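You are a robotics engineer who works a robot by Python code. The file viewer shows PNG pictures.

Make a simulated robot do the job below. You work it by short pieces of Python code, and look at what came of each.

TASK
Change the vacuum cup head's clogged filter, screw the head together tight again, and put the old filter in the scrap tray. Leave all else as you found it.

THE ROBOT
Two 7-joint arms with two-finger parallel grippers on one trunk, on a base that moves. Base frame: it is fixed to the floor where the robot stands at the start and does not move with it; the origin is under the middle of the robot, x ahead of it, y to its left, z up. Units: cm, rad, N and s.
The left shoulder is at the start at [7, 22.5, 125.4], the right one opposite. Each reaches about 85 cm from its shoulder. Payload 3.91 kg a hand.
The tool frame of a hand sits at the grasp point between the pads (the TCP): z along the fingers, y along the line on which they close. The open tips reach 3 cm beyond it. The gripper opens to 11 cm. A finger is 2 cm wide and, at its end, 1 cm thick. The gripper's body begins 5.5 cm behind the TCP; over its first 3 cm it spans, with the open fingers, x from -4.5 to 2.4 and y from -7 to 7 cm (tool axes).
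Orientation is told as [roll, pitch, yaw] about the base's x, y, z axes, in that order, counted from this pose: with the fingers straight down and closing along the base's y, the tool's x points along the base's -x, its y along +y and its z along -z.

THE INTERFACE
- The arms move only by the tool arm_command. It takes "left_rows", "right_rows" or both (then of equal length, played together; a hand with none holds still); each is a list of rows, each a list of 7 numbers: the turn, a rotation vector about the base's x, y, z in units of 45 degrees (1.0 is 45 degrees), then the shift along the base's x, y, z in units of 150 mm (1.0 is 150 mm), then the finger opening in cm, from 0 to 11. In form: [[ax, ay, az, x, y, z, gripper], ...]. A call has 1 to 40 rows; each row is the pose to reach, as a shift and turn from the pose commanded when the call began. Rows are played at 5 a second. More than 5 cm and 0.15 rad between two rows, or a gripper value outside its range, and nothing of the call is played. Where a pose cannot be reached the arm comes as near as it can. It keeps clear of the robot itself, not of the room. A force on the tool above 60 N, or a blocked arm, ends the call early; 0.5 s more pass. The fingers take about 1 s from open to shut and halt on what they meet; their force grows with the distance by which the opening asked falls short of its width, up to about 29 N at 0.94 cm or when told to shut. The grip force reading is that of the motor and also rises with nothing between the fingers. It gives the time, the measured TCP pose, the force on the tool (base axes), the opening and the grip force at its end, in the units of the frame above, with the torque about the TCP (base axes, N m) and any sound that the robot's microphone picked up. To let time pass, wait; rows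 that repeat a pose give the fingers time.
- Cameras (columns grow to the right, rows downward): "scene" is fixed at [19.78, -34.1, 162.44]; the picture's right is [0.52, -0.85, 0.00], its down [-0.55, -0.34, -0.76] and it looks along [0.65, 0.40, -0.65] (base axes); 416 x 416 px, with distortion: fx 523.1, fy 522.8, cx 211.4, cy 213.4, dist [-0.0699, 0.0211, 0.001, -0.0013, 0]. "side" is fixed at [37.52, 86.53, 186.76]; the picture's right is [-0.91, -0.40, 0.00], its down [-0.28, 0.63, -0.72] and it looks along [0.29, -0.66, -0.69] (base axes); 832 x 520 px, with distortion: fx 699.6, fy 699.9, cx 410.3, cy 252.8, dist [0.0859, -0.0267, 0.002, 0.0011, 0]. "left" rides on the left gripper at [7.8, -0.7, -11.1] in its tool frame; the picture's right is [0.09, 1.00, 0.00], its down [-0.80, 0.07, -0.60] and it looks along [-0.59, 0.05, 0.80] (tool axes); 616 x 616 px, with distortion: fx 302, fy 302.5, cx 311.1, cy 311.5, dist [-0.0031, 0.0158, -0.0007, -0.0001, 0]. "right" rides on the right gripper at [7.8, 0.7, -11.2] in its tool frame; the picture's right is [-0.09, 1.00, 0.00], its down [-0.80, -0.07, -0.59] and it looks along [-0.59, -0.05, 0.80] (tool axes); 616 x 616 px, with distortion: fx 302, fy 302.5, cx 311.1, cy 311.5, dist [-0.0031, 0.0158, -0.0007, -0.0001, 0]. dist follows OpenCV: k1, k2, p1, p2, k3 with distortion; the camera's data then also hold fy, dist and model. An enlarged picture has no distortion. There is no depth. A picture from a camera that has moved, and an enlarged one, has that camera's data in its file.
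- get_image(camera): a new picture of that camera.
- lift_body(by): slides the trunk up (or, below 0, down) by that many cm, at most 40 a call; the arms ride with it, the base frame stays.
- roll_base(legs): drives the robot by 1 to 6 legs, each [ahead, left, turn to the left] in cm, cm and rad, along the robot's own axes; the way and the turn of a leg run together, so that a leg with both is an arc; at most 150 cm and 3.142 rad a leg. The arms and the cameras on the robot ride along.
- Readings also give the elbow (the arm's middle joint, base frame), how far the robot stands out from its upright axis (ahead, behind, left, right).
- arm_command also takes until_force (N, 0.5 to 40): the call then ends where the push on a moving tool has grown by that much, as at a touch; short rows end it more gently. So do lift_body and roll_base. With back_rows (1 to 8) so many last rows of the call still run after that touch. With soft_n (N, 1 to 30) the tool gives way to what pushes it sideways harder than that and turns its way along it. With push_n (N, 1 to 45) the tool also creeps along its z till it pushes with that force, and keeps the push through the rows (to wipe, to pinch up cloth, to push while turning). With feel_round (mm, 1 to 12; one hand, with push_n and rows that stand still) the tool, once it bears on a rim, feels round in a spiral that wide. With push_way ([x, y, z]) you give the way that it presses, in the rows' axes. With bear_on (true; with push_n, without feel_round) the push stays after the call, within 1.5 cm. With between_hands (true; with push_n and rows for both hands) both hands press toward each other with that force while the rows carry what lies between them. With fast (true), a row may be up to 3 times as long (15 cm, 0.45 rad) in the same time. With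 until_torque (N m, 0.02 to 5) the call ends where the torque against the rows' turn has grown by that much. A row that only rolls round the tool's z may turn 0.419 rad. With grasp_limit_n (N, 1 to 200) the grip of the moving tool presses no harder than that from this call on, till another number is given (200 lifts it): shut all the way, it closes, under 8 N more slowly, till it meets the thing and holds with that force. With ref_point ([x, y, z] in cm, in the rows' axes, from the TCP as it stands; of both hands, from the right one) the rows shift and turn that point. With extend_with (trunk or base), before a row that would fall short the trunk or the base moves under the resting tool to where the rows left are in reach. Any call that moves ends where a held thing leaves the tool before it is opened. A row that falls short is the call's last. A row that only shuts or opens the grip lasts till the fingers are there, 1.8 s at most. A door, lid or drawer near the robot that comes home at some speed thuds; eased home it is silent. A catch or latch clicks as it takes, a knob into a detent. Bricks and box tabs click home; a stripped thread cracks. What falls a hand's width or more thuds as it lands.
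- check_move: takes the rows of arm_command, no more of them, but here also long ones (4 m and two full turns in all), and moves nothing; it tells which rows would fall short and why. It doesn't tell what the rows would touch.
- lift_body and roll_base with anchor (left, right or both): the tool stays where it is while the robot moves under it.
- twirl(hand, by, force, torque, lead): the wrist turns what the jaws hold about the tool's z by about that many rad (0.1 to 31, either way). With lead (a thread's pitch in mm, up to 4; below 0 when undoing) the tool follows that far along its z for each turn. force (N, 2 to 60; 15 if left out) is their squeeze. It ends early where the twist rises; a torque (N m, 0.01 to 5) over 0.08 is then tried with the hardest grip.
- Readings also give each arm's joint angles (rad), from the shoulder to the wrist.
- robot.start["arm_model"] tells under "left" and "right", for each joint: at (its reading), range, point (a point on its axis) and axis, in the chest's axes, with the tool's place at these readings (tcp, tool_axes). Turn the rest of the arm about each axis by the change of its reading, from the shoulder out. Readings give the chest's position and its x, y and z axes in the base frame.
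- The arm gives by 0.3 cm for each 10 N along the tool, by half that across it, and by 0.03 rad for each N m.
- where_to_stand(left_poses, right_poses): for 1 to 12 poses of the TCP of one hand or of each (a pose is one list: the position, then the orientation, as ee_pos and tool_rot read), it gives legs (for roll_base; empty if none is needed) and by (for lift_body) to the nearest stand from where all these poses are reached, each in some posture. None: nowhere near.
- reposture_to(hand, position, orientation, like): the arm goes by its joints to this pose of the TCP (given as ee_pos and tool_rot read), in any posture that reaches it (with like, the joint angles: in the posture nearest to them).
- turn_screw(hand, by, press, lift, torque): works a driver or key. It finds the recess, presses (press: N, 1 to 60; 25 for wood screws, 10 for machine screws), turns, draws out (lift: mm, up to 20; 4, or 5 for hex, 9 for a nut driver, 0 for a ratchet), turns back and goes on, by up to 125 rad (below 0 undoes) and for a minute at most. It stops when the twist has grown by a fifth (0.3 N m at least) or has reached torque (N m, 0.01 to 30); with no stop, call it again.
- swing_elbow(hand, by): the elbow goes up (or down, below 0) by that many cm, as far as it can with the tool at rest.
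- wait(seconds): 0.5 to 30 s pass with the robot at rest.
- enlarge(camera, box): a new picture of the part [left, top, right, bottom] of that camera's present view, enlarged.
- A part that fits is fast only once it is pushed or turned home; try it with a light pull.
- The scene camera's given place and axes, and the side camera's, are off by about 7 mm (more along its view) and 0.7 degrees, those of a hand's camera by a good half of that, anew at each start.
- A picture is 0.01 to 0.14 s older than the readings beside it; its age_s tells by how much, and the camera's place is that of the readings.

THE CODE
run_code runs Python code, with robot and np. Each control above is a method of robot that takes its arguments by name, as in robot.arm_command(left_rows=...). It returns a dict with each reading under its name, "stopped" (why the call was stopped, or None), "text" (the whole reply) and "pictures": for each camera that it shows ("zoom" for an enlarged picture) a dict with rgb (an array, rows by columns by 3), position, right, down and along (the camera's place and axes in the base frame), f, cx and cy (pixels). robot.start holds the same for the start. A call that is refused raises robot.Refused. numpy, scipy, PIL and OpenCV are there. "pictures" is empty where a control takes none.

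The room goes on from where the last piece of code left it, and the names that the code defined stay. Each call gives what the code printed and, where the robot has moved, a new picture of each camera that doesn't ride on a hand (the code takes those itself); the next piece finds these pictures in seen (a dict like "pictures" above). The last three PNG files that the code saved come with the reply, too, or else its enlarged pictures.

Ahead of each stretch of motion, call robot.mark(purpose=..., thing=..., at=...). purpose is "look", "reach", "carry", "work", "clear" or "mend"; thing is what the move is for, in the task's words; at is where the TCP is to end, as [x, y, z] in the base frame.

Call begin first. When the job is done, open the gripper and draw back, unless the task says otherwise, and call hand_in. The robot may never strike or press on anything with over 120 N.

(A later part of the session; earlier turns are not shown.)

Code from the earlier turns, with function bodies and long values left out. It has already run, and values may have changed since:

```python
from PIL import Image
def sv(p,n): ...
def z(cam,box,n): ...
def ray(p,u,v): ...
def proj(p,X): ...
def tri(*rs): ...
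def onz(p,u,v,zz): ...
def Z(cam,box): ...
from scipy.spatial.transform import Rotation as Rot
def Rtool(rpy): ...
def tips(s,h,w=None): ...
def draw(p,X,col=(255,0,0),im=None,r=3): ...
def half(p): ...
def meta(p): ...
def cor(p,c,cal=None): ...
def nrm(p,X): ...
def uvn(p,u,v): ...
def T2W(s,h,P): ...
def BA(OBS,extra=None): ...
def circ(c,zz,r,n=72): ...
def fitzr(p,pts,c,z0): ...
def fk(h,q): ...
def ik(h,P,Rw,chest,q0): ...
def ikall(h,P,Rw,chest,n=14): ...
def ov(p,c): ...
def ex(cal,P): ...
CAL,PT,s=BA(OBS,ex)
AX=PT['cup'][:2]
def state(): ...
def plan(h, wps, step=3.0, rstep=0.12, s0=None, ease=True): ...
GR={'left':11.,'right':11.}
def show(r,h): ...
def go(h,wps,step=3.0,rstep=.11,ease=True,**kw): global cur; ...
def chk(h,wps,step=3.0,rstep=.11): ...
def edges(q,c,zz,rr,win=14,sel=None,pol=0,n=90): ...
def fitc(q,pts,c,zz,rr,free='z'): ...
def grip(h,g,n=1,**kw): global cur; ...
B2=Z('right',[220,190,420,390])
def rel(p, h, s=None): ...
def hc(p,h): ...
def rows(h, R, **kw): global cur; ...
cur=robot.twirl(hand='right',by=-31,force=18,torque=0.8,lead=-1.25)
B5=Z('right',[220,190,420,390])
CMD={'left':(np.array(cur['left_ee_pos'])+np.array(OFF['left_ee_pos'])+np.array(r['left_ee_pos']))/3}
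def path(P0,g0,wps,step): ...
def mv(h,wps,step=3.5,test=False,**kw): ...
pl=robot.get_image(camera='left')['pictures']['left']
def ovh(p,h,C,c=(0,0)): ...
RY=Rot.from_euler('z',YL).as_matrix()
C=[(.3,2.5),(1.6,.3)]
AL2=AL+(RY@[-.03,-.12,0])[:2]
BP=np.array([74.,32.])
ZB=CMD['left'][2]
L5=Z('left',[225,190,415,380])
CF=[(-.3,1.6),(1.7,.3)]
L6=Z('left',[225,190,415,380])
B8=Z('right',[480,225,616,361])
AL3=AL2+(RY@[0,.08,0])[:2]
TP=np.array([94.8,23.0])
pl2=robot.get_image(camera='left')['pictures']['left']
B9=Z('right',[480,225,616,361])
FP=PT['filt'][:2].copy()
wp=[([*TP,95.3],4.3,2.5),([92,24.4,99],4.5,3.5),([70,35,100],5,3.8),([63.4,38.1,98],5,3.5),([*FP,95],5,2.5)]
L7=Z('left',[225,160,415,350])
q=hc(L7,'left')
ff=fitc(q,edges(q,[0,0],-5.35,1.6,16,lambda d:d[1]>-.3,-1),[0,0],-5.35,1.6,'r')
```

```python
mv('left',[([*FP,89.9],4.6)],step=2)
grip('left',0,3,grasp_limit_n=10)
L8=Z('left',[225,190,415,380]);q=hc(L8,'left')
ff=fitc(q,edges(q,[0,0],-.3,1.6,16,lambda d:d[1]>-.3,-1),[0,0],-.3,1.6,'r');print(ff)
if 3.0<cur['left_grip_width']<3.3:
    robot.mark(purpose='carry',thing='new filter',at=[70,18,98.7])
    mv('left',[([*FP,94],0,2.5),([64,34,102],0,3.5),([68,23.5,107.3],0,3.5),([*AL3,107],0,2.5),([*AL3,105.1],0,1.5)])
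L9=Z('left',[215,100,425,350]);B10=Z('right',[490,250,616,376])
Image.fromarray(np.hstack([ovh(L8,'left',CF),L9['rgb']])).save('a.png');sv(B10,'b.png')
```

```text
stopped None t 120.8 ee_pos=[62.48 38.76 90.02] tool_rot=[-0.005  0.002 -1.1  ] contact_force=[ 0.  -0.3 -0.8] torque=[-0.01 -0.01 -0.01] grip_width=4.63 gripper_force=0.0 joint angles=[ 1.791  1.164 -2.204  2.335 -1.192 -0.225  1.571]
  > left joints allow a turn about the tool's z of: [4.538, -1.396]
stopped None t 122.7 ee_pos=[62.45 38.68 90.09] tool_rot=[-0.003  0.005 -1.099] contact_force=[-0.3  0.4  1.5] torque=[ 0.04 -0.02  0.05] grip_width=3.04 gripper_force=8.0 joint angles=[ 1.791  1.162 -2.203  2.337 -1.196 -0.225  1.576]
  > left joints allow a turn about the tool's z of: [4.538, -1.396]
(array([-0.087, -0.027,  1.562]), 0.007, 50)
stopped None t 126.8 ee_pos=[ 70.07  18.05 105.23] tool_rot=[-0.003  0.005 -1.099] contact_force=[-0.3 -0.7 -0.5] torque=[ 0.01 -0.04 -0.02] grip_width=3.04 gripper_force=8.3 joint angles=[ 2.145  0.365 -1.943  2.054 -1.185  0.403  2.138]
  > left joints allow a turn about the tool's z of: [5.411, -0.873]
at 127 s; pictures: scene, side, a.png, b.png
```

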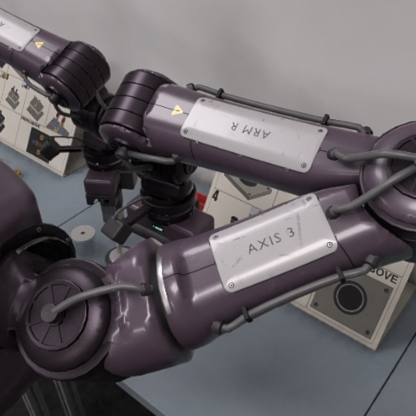

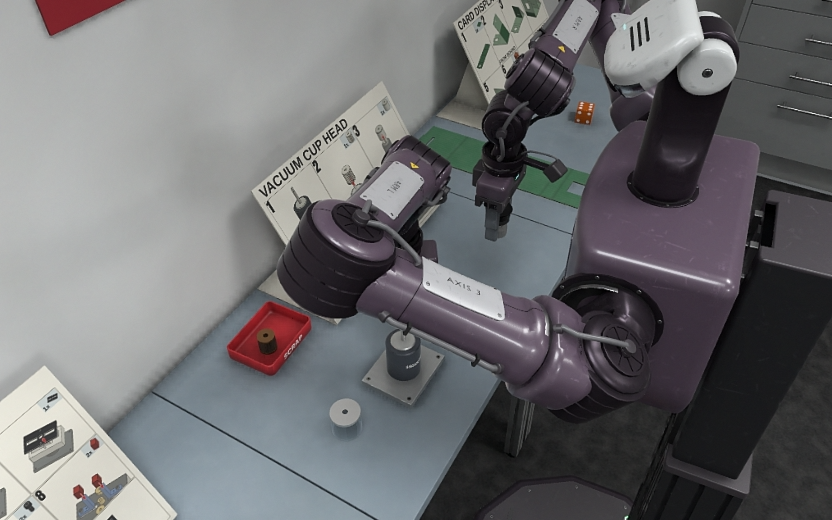

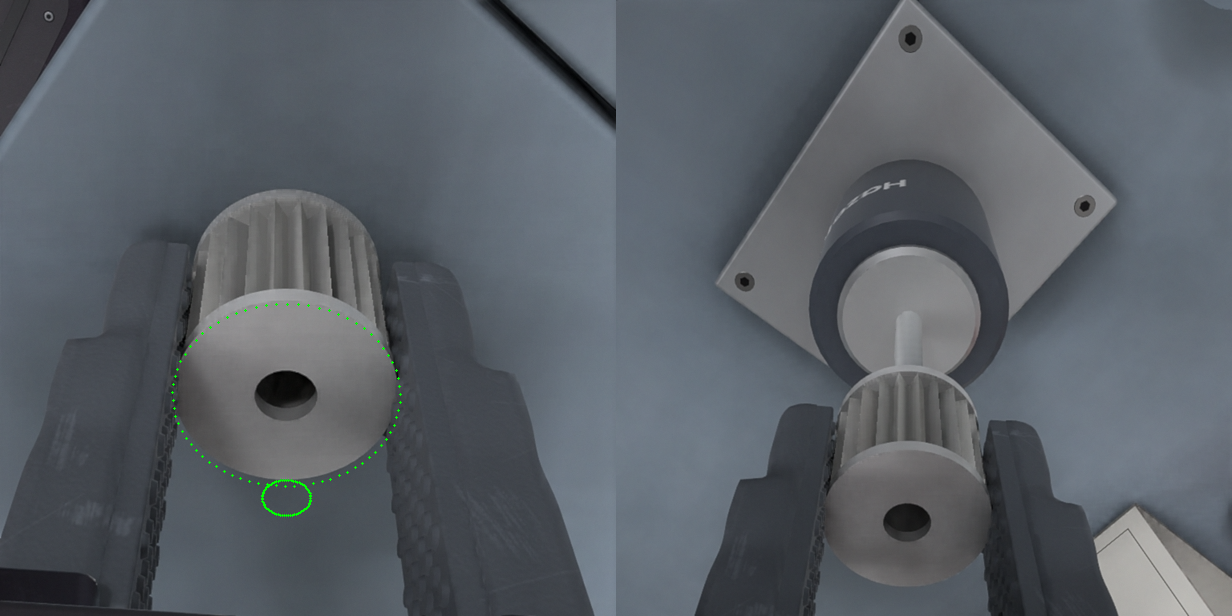

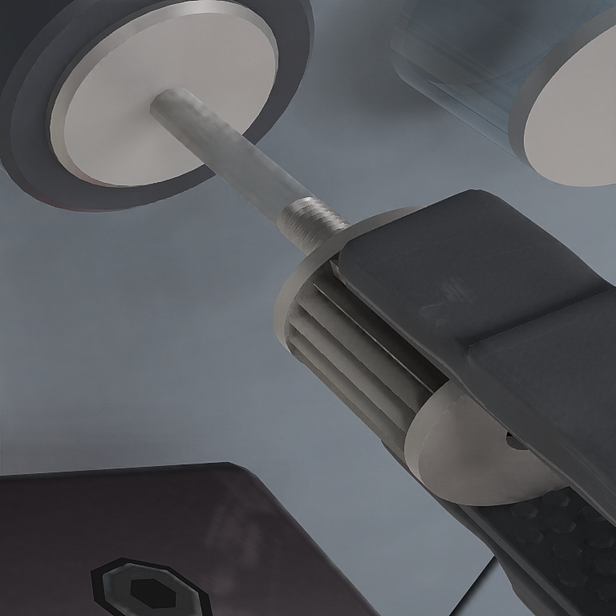

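```python
q=hc(L9,'left')
for zz in(-17.8,-18.1):
    S=np.array([onz(q,u,v,zz) for u,v in((744.5-616,282),(1085-616,206))]);print(S.mean(0),np.linalg.norm(S[0]-S[1]))
q5=hc(L5,'left')
for zz in(-11.4,-11.7):
    S=np.array([onz(q5,u,v,zz) for u,v in((28,171),(574,55))]);print('ref',S.mean(0),np.linalg.norm(S[0]-S[1]))
print('ref filter',fitc(q5,[(183,395),(408,398),(240,473),(350,475),(295,303)],[0,0],-.3,1.6))
q8=hc(L8,'left');print('new top',fitc(q8,edges(q8,[0,0],-.3,1.6,16,lambda d:d[1]>.1,-1).tolist()+[(286,300)],[0,0],-.3,1.6))
print('new bot',fitc(q8,edges(q8,[0,0],-4,1.6,12,lambda d:d[1]<-.5,-1),[0,0],-4,1.6,'r'))
print('old bot',fitc(q5,edges(q5,[0,.1],-4,1.6,12,lambda d:d[1]<-.5,1),[0,0],-4,1.6,'r'))
qq=cor(B10,'right')
b=fitc(qq,edges(qq,AX,94.9,1.93,8,None,0),AX,94.9,1.93,'r');print(b)
im=B10['rgb'].copy()
for zz,rr in((94.9,b[0][2]),(94.9,.4),(99.2,.4),(101.3,1.6),(104.8,1.6)): im=draw(qq,circ(b[0][:2],zz,rr),(0,255,0),im,1)
Image.fromarray(im).save('a.png')
```

```text
[  0.0656607    0.10484011 -17.8       ] 12.974689978550582
[  0.1535098    0.11438013 -18.1       ] 13.111236867273222
ref [  0.05617335   0.12077735 -11.4       ] 12.9525504973804
ref [  0.16932724   0.13329563 -11.7       ] 13.128329171407286
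ref filter (array([ 0.015,  0.142, -0.353]), 0.007, 5)
new top (array([ 0.093, -0.006, -0.547]), 0.004, 37)
new bot (array([0.078, 0.002, 1.592]), 0.001, 28)
old bot (array([0.119, 0.129, 1.606]), 0.002, 28)
(array([70.114, 18.055,  1.952]), 0.006, 85)
at 127 s; pictures: a.png
```

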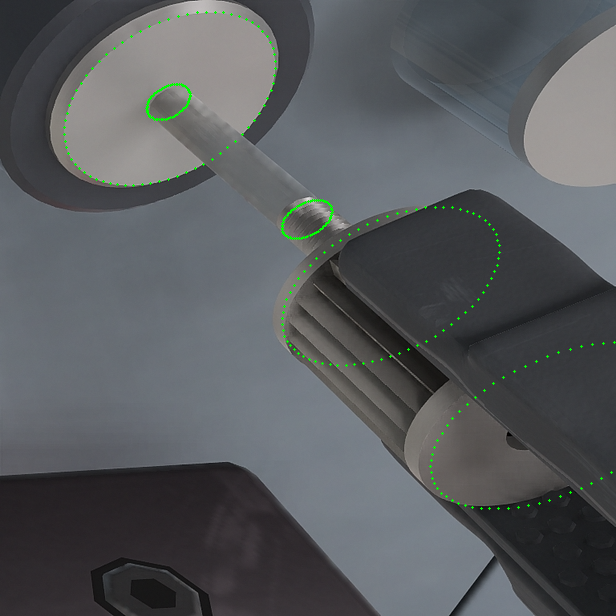

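```python
AL4=AL3+(RY@[0,.04,0])[:2]
mv('left',[([*AL4,104.8],0),([*AL4,98.4],0)],step=.5,until_force=4)
L10=Z('left',[225,190,415,380]);B11=Z('right',[480,225,616,361])
Image.fromarray(np.hstack([ovh(L10,'left',CF),B11['rgb']])).save('a.png')
```

```text
stopped stopped in row 19 (left hand): the force on the tool changed by as much as was asked; the commanded pose now lies on the row's line, as far along as the tool got t 131.1 ee_pos=[70.12 18.1  98.97] tool_rot=[-0.005  0.005 -1.099] contact_force=[-0.1  0.1  0.1] torque=[ 0.04  0.03 -0.03] grip_width=3.04 gripper_force=8.4 joint angles=[ 2.007  0.33  -2.019  2.03  -1.124  0.244  2.133]
  > left joints allow a turn about the tool's z of: [5.411, -0.873]
  > stopped in row 19 (left hand): the force on the tool changed by as much as was asked; the commanded pose now lies on the row's line, as far along as the tool got
at 131 s; pictures: scene, side, a.png
```

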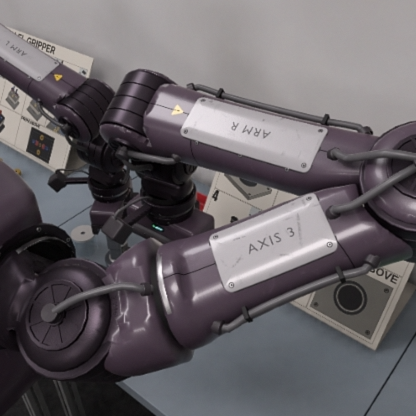

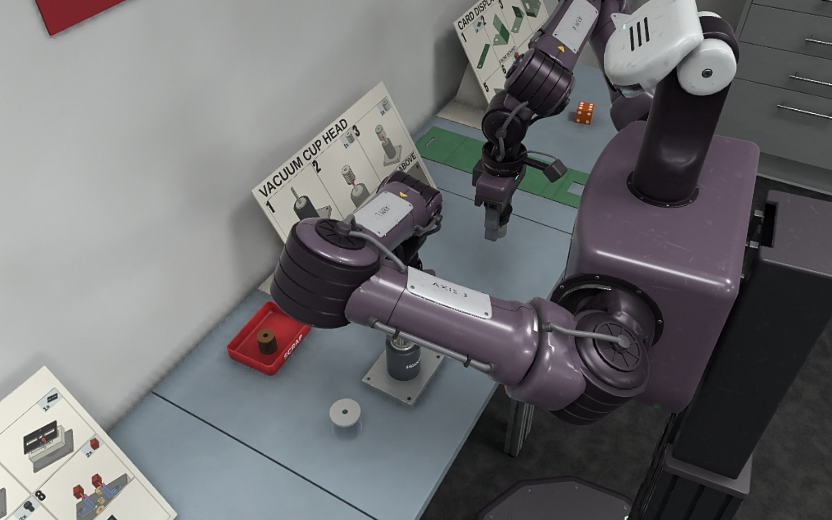

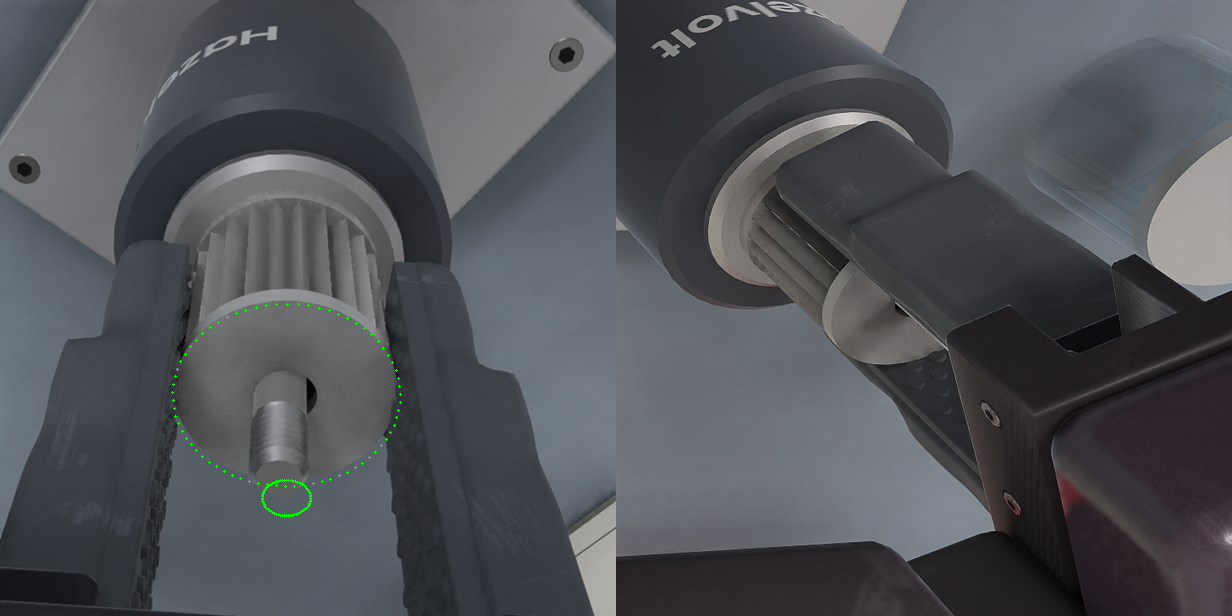

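```python
robot.mark(purpose='clear',thing='new filter',at=[70,18,104.5])
grip('left',4.8)
robot.mark(purpose='reach',thing='filter bowl',at=[74,32,90.4])
mv('left',[([*AL4,103.6],5,2.5),([70.4,19.7,105.3],5.5,2.5),([73,29,102.5],6.6,3.5),([*BP,96.5],6.6,3.2),([*BP,ZB],6.4,2)])
L11=Z('left',[225,190,415,380]);B12=Z('right',[480,225,616,361])
Image.fromarray(np.hstack([ovh(L11,'left',C),B12['rgb']])).save('a.png')
```

```text
stopped None t 131.8 ee_pos=[70.14 18.1  98.88] tool_rot=[-0.005  0.007 -1.099] contact_force=[-0.3 -0.1  0.1] torque=[ 0.06 -0.01  0.01] grip_width=4.74 gripper_force=0.1 joint angles=[ 2.007  0.328 -2.019  2.03  -1.124  0.244  2.133]
  > left joints allow a turn about the tool's z of: [5.411, -0.873]
stopped None t 136.1 ee_pos=[74.13 32.11 90.41] tool_rot=[-1.000e-03  3.000e-03 -1.099e+00] contact_force=[-0.4  0.2 -0.2] torque=[-0.01  0.01  0.  ] grip_width=6.48 gripper_force=0.2 joint angles=[ 1.854  0.693 -2.222  1.96  -1.061  0.03   1.676]
  > left joints allow a turn about the tool's z of: [4.712, -1.396]
at 136 s; pictures: scene, side, a.png
```

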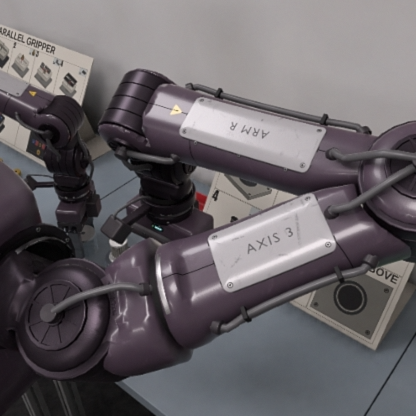

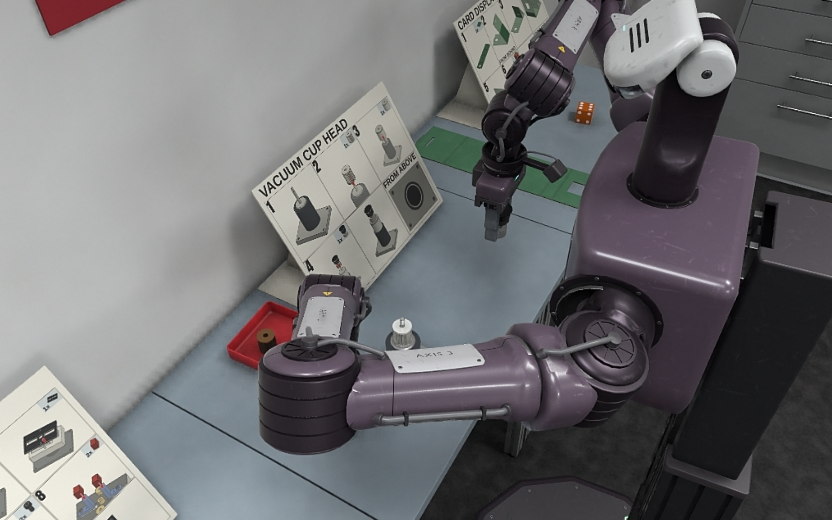

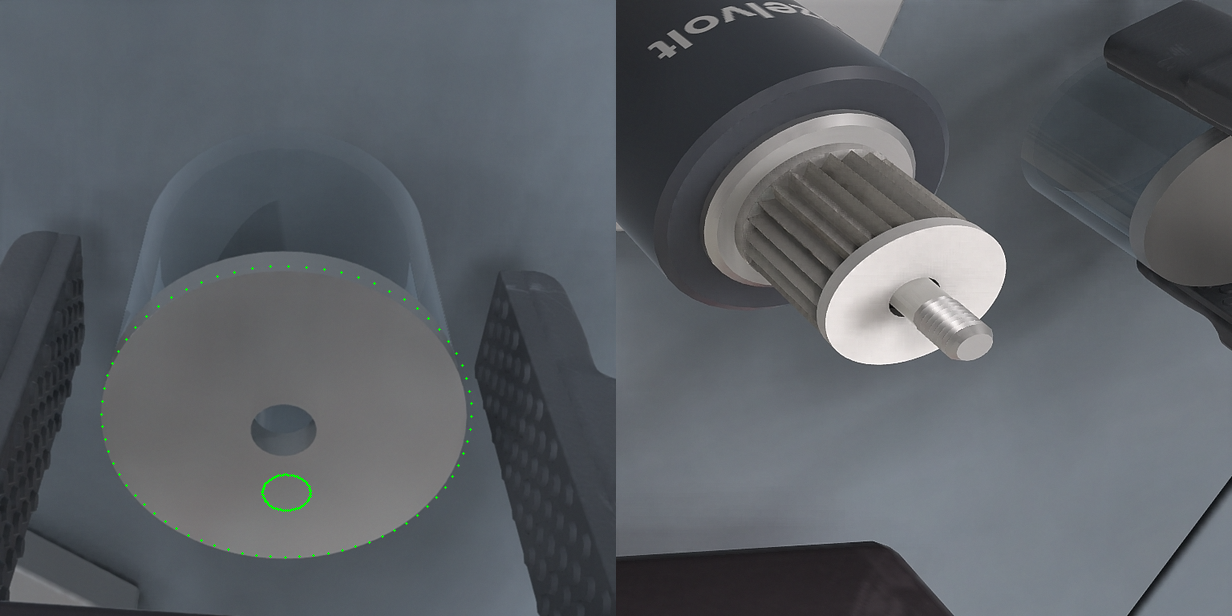

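```python
grip('left',0,3,grasp_limit_n=12)
AL5=AL2+(RY@[0,.03,0])[:2]
robot.mark(purpose='carry',thing='filter bowl',at=[70,18,98.8])
mv('left',[([*BP,97],0,3),([73,28.5,105],0,3.5),([70.6,20,107.5],0,3),([*AL5,106.2],0,2),([*AL5,101.5],0,1.6)])
L12=Z('left',[215,150,425,380]);B13=Z('right',[480,225,616,361])
Image.fromarray(np.hstack([ovh(L12,'left',[(.3,2.5),(-7.2,3)]),B13['rgb']])).save('a.png')
```

```text
stopped None t 137.9 ee_pos=[74.04 32.01 90.49] tool_rot=[-0.003  0.007 -1.099] contact_force=[-0.1 -0.6  1.9] torque=[-0.06  0.01  0.  ] grip_width=4.95 gripper_force=11.1 joint angles=[ 1.854  0.691 -2.22   1.962 -1.065  0.031  1.677]
  > left joints allow a turn about the tool's z of: [4.712, -1.396]
stopped None t 142.2 ee_pos=[ 69.92  18.18 101.48] tool_rot=[ 0.000e+00  1.000e-03 -1.097e+00] contact_force=[ 0.7 -0.6 -0.2] torque=[-0.01 -0.03 -0.01] grip_width=4.95 gripper_force=10.8 joint angles=[ 2.056  0.346 -1.981  2.051 -1.155  0.295  2.145]
  > left joints allow a turn about the tool's z of: [5.411, -0.873]
at 142 s; pictures: scene, side, a.png
```

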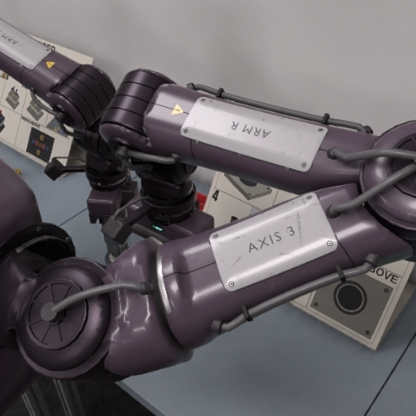

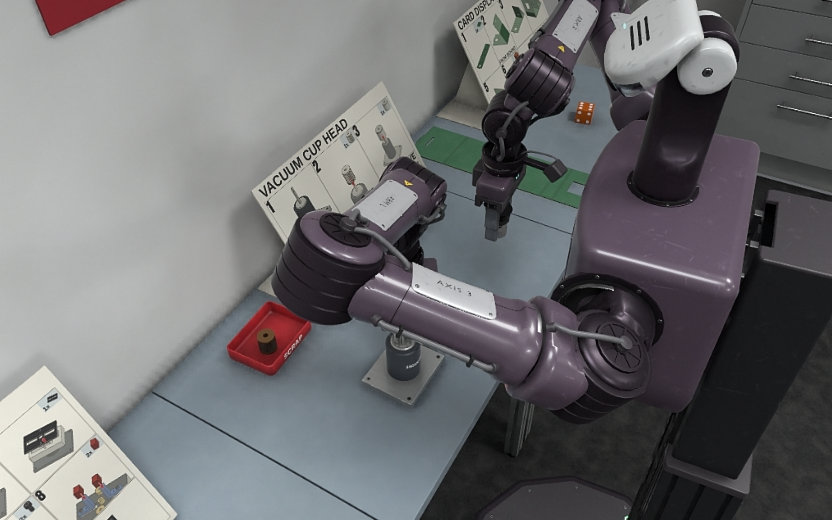

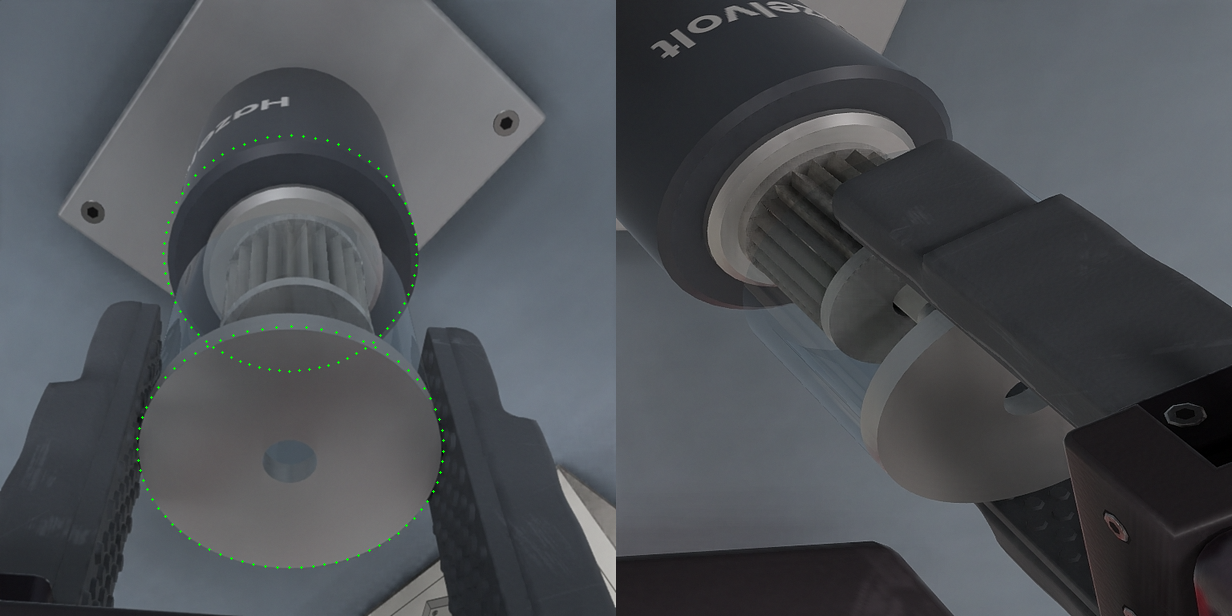

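```python
mv('left',[([*AL5,98.2],0)],step=.45,until_force=4)
L13=Z('left',[225,190,415,380]);B14=Z('right',[480,225,616,361])
Image.fromarray(np.hstack([ovh(L13,'left',C),B14['rgb']])).save('a.png')
```

```text
stopped stopped in row 10 (left hand): the force on the tool changed by as much as was asked; the commanded pose now lies on the row's line, as far along as the tool got t 144.7 ee_pos=[69.99 18.08 98.89] tool_rot=[-2.000e-03  1.000e-03 -1.097e+00] contact_force=[ 0.3  0.9 -0.7] torque=[ 0.   -0.02 -0.03] grip_width=4.95 gripper_force=11.4 joint angles=[ 1.998  0.33  -2.012  2.033 -1.131  0.23   2.136]
  > left joints allow a turn about the tool's z of: [5.411, -0.873]
  > stopped in row 10 (left hand): the force on the tool changed by as much as was asked; the commanded pose now lies on the row's line, as far along as the tool got
at 145 s; pictures: scene, side, a.png
```

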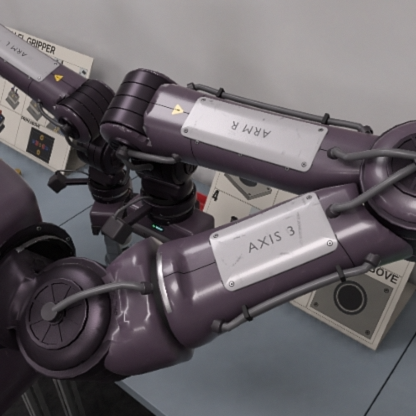

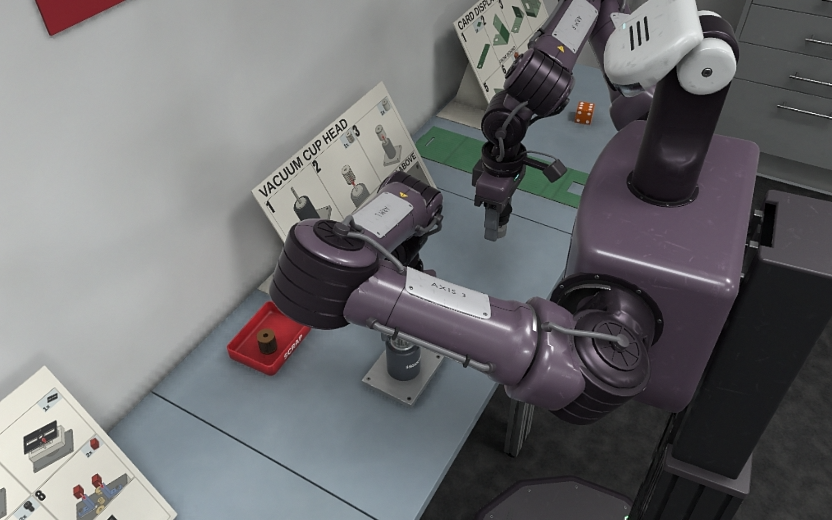

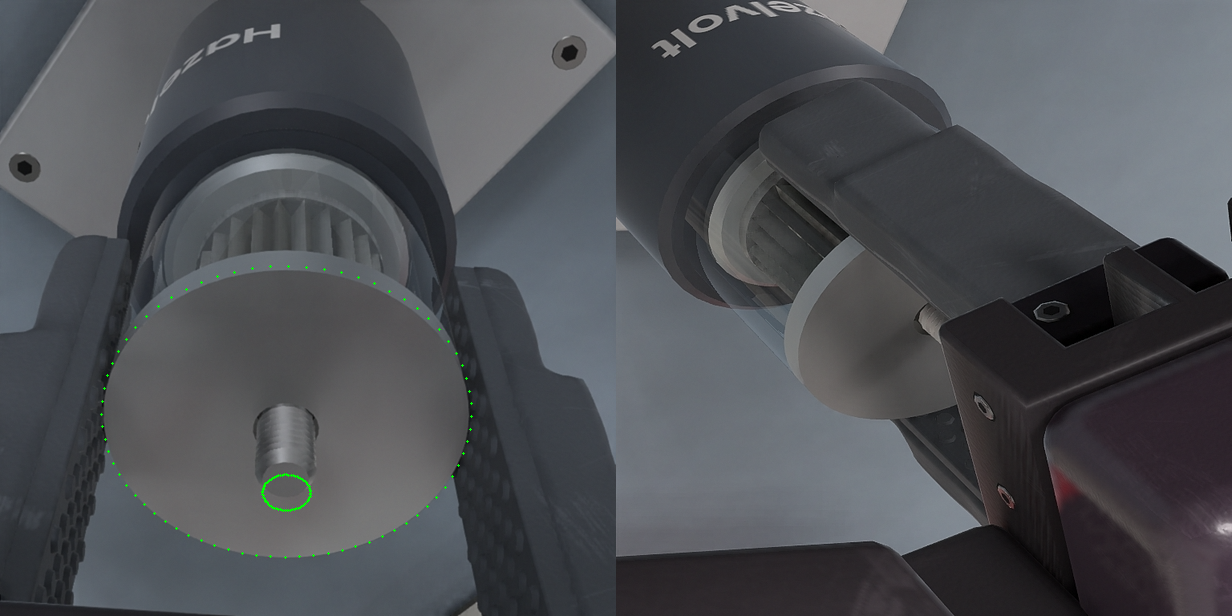

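```python
robot.mark(purpose='clear',thing='filter bowl',at=[85,38.5,111])
wp=[([*AL5,104],6.6,2.5),([71.5,20,107],6.6,3),([85,38.5,111],6.6,3.6)]
mv('left',wp,test=True)
grip('left',6.4)
mv('left',wp)
B15=Z('right',[480,225,616,361])
CMD['right']=np.array(cur['right_ee_pos']);print(CMD['right'])
AR=np.array([70.12,17.97])
robot.mark(purpose='carry',thing='vacuum cup',at=[70.1,18,103.4])
wp=[([69,15.7,108.5],0,3.2),([*AR,107],0,2),([*AR,105.6],0,1.5)]
mv('right',wp,test=True)
mv('right',wp,grasp_limit_n=18)
B16=Z('right',[220,190,420,390]);L14=Z('left',[5,250,135,380])
Image.fromarray(np.hstack([B5['rgb'],B16['rgb']])).save('a.png');Image.fromarray(np.hstack([B15['rgb'],L14['rgb']])).save('b.png')
```

```text
every row is in reach
stopped None t 145.7 ee_pos=[70.09 18.03 98.88] tool_rot=[-2.000e-03  1.000e-03 -1.097e+00] contact_force=[ 0.4 -0.3  0.2] torque=[0.01 0.04 0.02] grip_width=6.36 gripper_force=0.0 joint angles=[ 1.998  0.332 -2.014  2.033 -1.131  0.232  2.136]
  > left joints allow a turn about the tool's z of: [5.411, -0.873]
stopped None t 149.0 ee_pos=[ 85.14  38.63 110.84] tool_rot=[-0.005  0.002 -1.098] contact_force=[ 0.4  0.2 -0.4] torque=[ 0.01 -0.04  0.02] grip_width=6.66 gripper_force=0.2 joint angles=[ 2.313  0.597 -2.321  1.574 -1.293  0.592  1.304]
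  > left joints allow a turn about the tool's z of: [4.363, -1.745]
[ 60.86  -1.27 110.07]
every row is in reach
stopped None t 151.9 ee_pos=[ 70.09  18.08 105.54] tool_rot=[ 0.     0.    -0.045] contact_force=[ 0.3 -0.1 -0.9] torque=[ 0.   -0.05  0.02] grip_width=4.34 gripper_force=17.5 joint angles=[ 2.169  0.087 -1.93   1.866 -1.105  0.482 -2.883]
  > right joints allow a turn about the tool's z of: [5.934, -0.175]
at 152 s; pictures: scene, side, a.png, b.png
```

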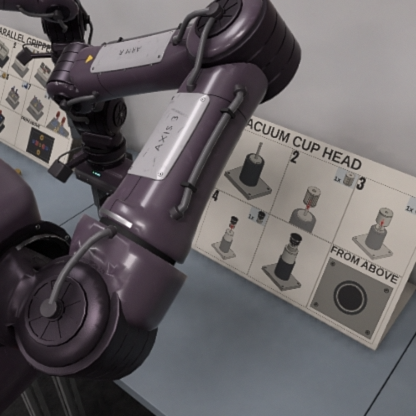

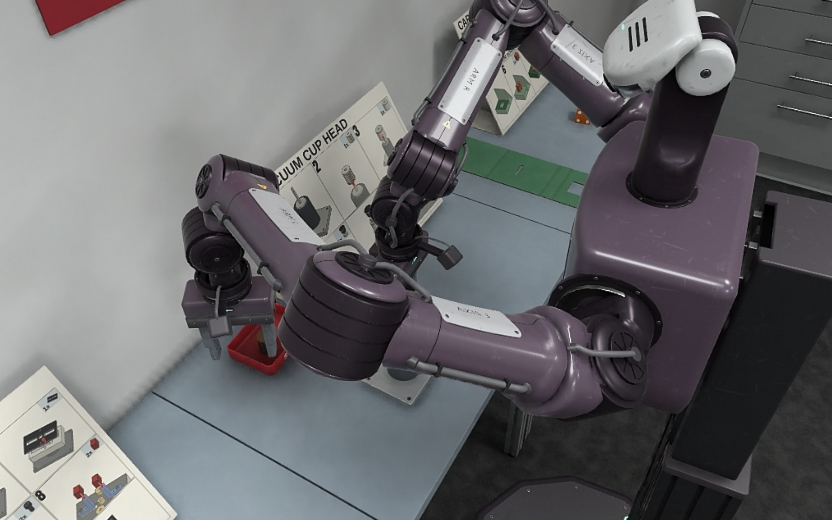

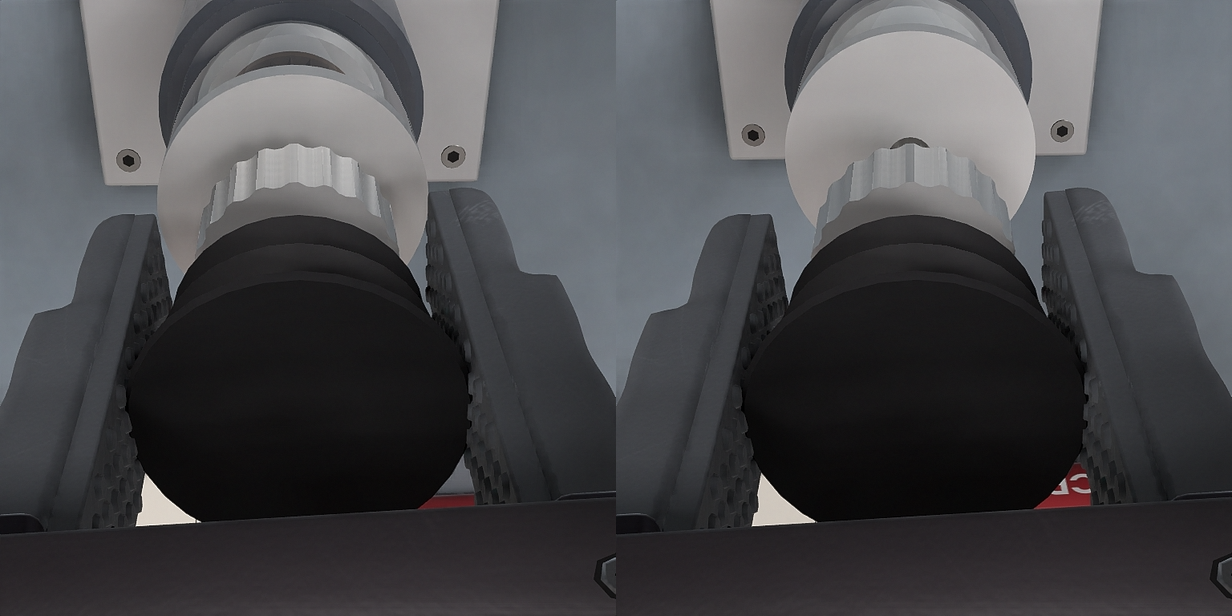

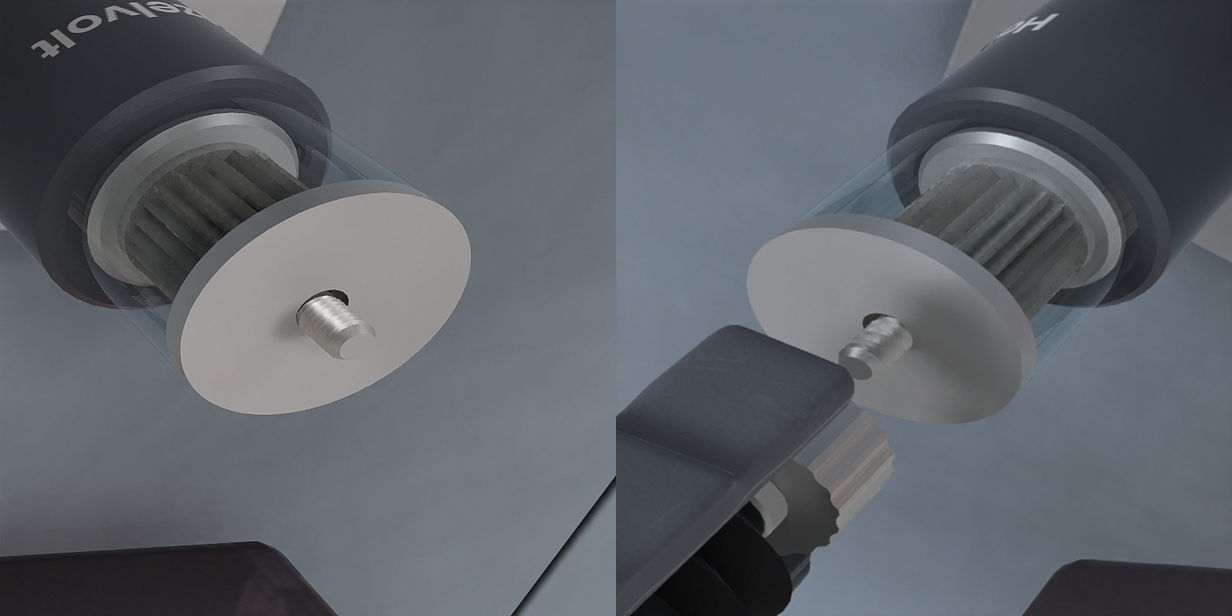

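```python
def scr(p,pts,L=10.12):
    q=hc(p,'right');o=q['position'];S=np.array([onz(q,u,v,-16) for u,v in pts]);k=L/np.linalg.norm(S[0]-S[1]);return o+(S.mean(0)-o)*k
a=scr(B5,[(128.5,160.5),(453.5,156.5)]);b=scr(B16,[(753-616,135),(1062-616,131)]);print(a,b,b-a)
dd=Rot.from_euler('z',-.045).apply(b-a);AR2=AR+dd[:2];print(AR2)
if np.linalg.norm(dd[:2])<.3:
    mv('right',[([*AR2,105.2],0),([*AR2,102.8],0)],step=.35,until_force=3)
B17=Z('right',[220,190,420,390]);L15=Z('left',[5,250,135,380])
Image.fromarray(np.hstack([B17['rgb'],L15['rgb']])).save('a.png')
```

```text
[  3.95104685  -0.3057646  -16.33511927] [  3.8808805   -0.27055478 -18.24338343] [-0.07016635  0.03520982 -1.90826416]
[70.05148859 18.0083306 ]
stopped stopped in row 9 (right hand): the force on the tool changed by as much as was asked; the commanded pose now lies on the row's line, as far along as the tool got t 154.2 ee_pos=[ 70.02  18.14 103.89] tool_rot=[ 0.     0.    -0.045] contact_force=[ 0.  -0.2 -0.2] torque=[-0.02  0.01  0.02] grip_width=4.34 gripper_force=17.0 joint angles=[ 2.135  0.073 -1.951  1.866 -1.086  0.44  -2.875]
  > right joints allow a turn about the tool's z of: [5.934, -0.175]
  > stopped in row 9 (right hand): the force on the tool changed by as much as was asked; the commanded pose now lies on the row's line, as far along as the tool got
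at 154 s; pictures: scene, side, a.png
```

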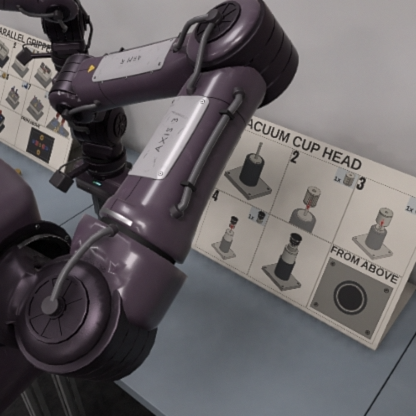

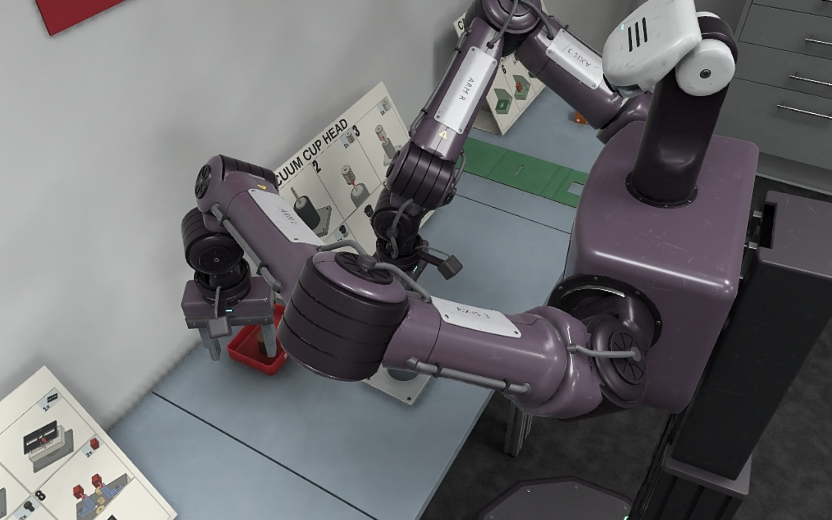

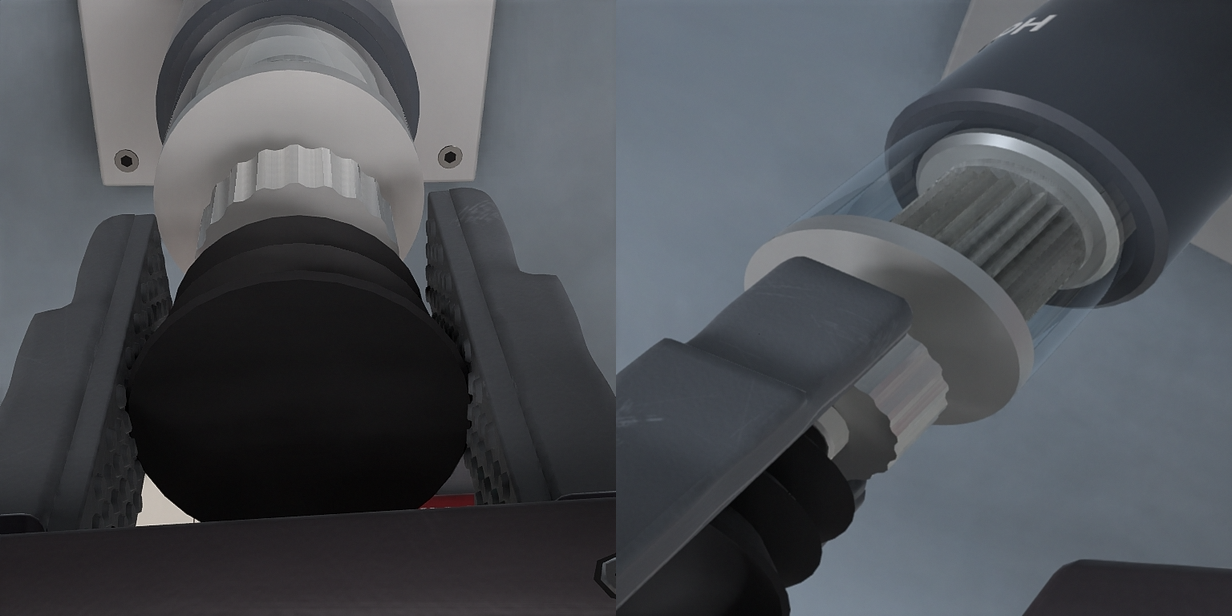

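```python
robot.mark(purpose='work',thing='vacuum cup',at=[70.05,18,103.3])
d=[0,-.07,0]
ang=[0,0,.1,.3]+list(np.arange(.6,5.41,.3))+[5.55]
R=[([0,0,-a],d,0) for a in ang]
print(robot.check_move(right_rows=[[0,0,-a/(np.pi/4),0,-.07/15,0,0] for a in ang])['text'])
rows('right',R,push_n=5,until_torque=.25)
B18=Z('right',[220,190,420,390]);L16=Z('left',[5,250,135,380])
Image.fromarray(np.hstack([B18['rgb'],L16['rgb']])).save('a.png')
```

```text
every row is in reach
stopped None t 159.0 ee_pos=[ 70.06  18.02 103.14] tool_rot=[-0.001 -0.003  0.685] contact_force=[0.7 0.4 4. ] torque=[-0.11 -0.1   0.06] grip_width=4.34 gripper_force=17.7 joint angles=[ 1.78   0.136 -1.639  1.798 -1.485  0.185  2.546]
  > right joints allow a turn about the tool's z of: [0.349, -5.934]
at 159 s; pictures: scene, side, a.png
```

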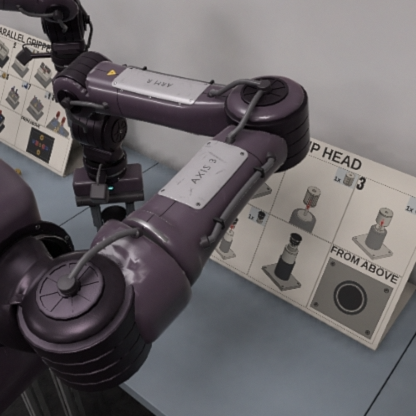

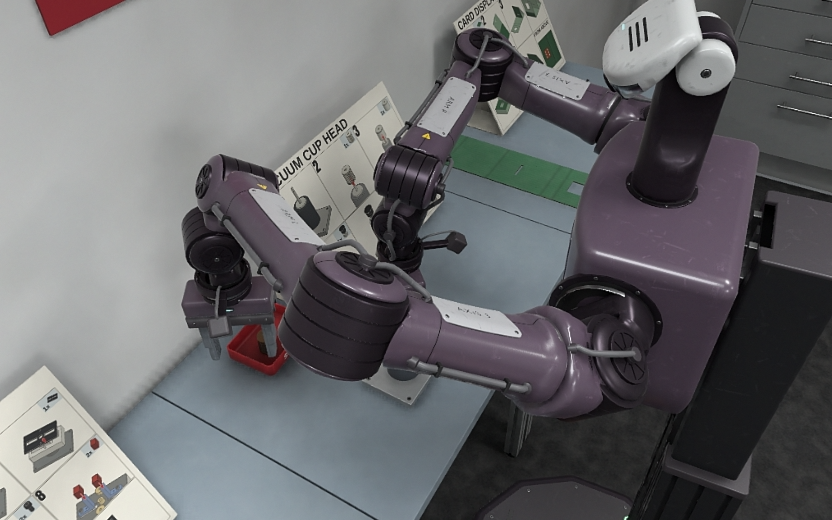

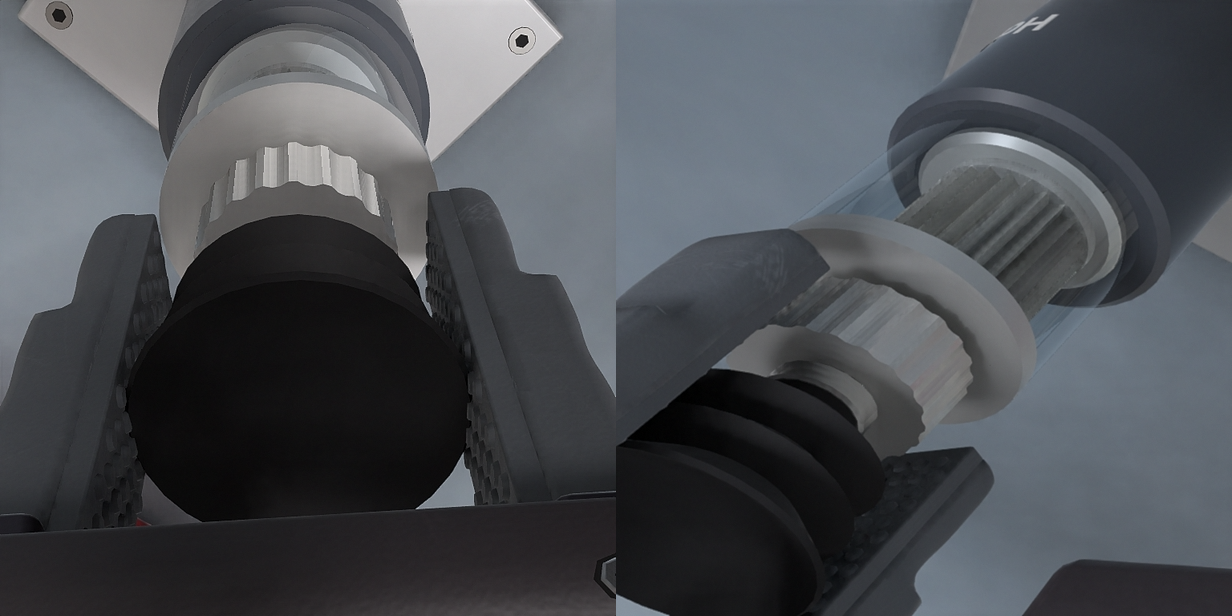

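```python
robot.mark(purpose='work',thing='vacuum cup',at=[70.05,18,102.75])
cur=robot.twirl(hand='right',by=28,force=18,torque=0.5,lead=1.25);show(cur,'right')
B19=Z('right',[220,190,420,390]);L17=Z('left',[5,250,135,380])
Image.fromarray(np.hstack([B19['rgb'],L17['rgb']])).save('a.png')
```

```text
stopped the twist at the wrist rose to the torque asked for t 221.7 ee_pos=[ 70.1   18.05 102.75] tool_rot=[ 0.003 -0.005 -1.542] contact_force=[0.1 0.6 0.8] torque=[-0.01  0.01  0.02] grip_width=6.61 gripper_force=0.0 joint angles=[ 2.018  0.091 -1.874  1.845 -1.208  0.349 -1.419]
  > fingers rolled: 20.001
  > strokes: 10
  > stopped: the twist at the wrist rose to the torque asked for
at 222 s; pictures: scene, side, a.png
```

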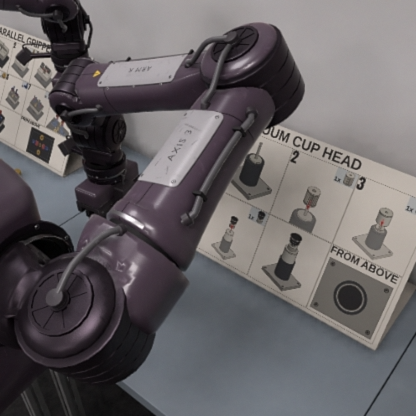

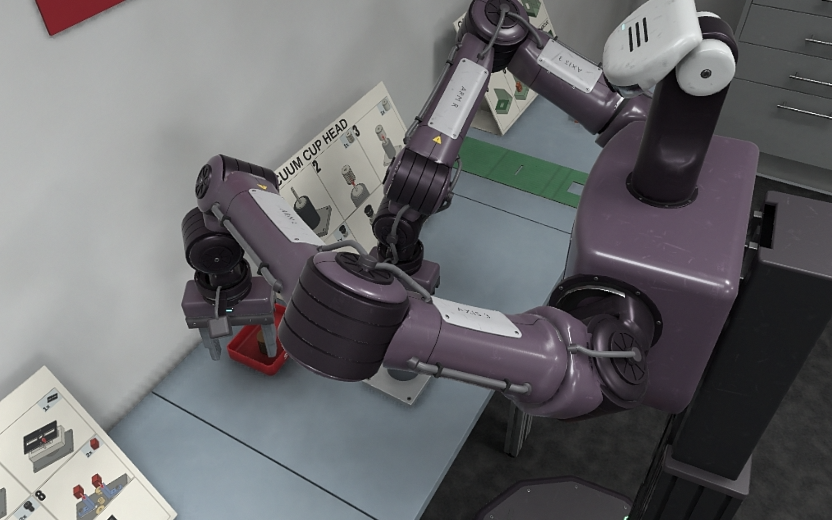

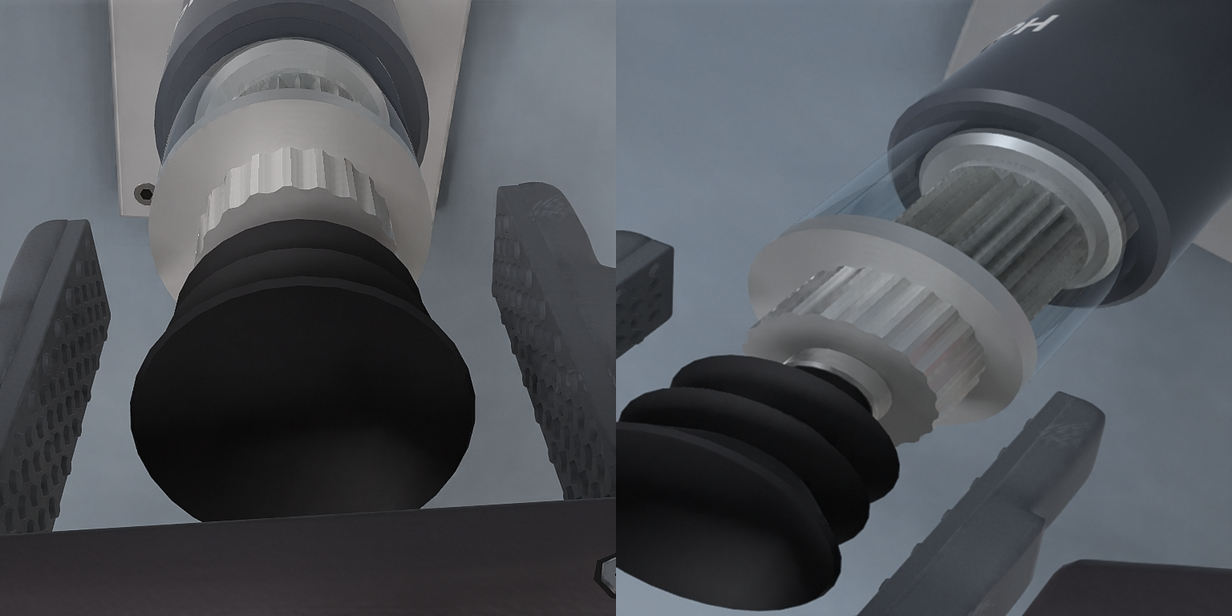

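```python
L18=Z('left',[30,285,100,355]);B20=Z('right',[265,205,365,275]);Image.fromarray(np.hstack([L18['rgb'],B20['rgb']])).save('a.png')
q=hc(B19,'right');print(fitc(q,edges(q,[.2,.03],1.55,2.25,14,lambda d:-.3<d[1]<.7,1),[0,0],1.55,2.25),cur['right_ee_pos'])
q=hc(B2,'right');print(fitc(q,edges(q,[-.2,.29],1.66,2.25,14,lambda d:-.3<d[1]<.7,1),[0,0],1.55,2.25))
```

```text
(array([0.065, 0.032, 1.549]), 0.005, 35) [70.1, 18.05, 102.75]
(array([-0.23 ,  0.271,  1.651]), 0.005, 36)
at 222 s; pictures: a.png
```

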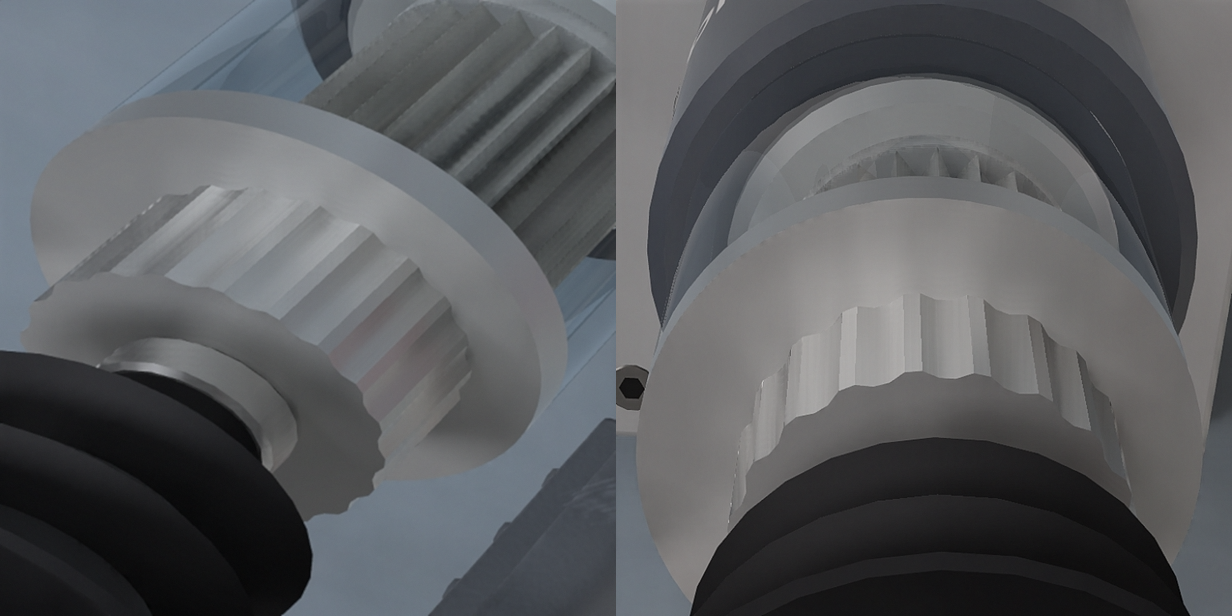

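```python
CMD['right']=np.array(cur['right_ee_pos']);GR['right']=6.6
robot.mark(purpose='clear',thing='vacuum cup',at=[66,8,118])
wp=[([70.1,18.05,109],7.5,2.5),([69.3,16,112.5],8,3),([66,8,118],8,3.3)]
mv('right',wp,test=True);mv('right',wp)
pr=robot.get_image(camera='right')['pictures']['right'];pl=robot.get_image(camera='left')['pictures']['left']
Image.fromarray(np.hstack([pl['rgb'],pr['rgb']])).save('a.png');sv(Z('left',[0,200,180,380]),'b.png')
```

```text
every row is in reach
stopped None t 224.5 ee_pos=[ 65.93   8.06 118.06] tool_rot=[ 0.012 -0.004 -1.543] contact_force=[ 0.1 -0.5 -0.4] torque=[0.   0.   0.04] grip_width=8.0 gripper_force=0.1 joint angles=[ 2.512  0.466 -1.833  2.149 -1.248  0.778 -1.468]
  > right joints allow a turn about the tool's z of: [4.538, -1.571]
at 224 s; pictures: scene, side, a.png, b.png
```

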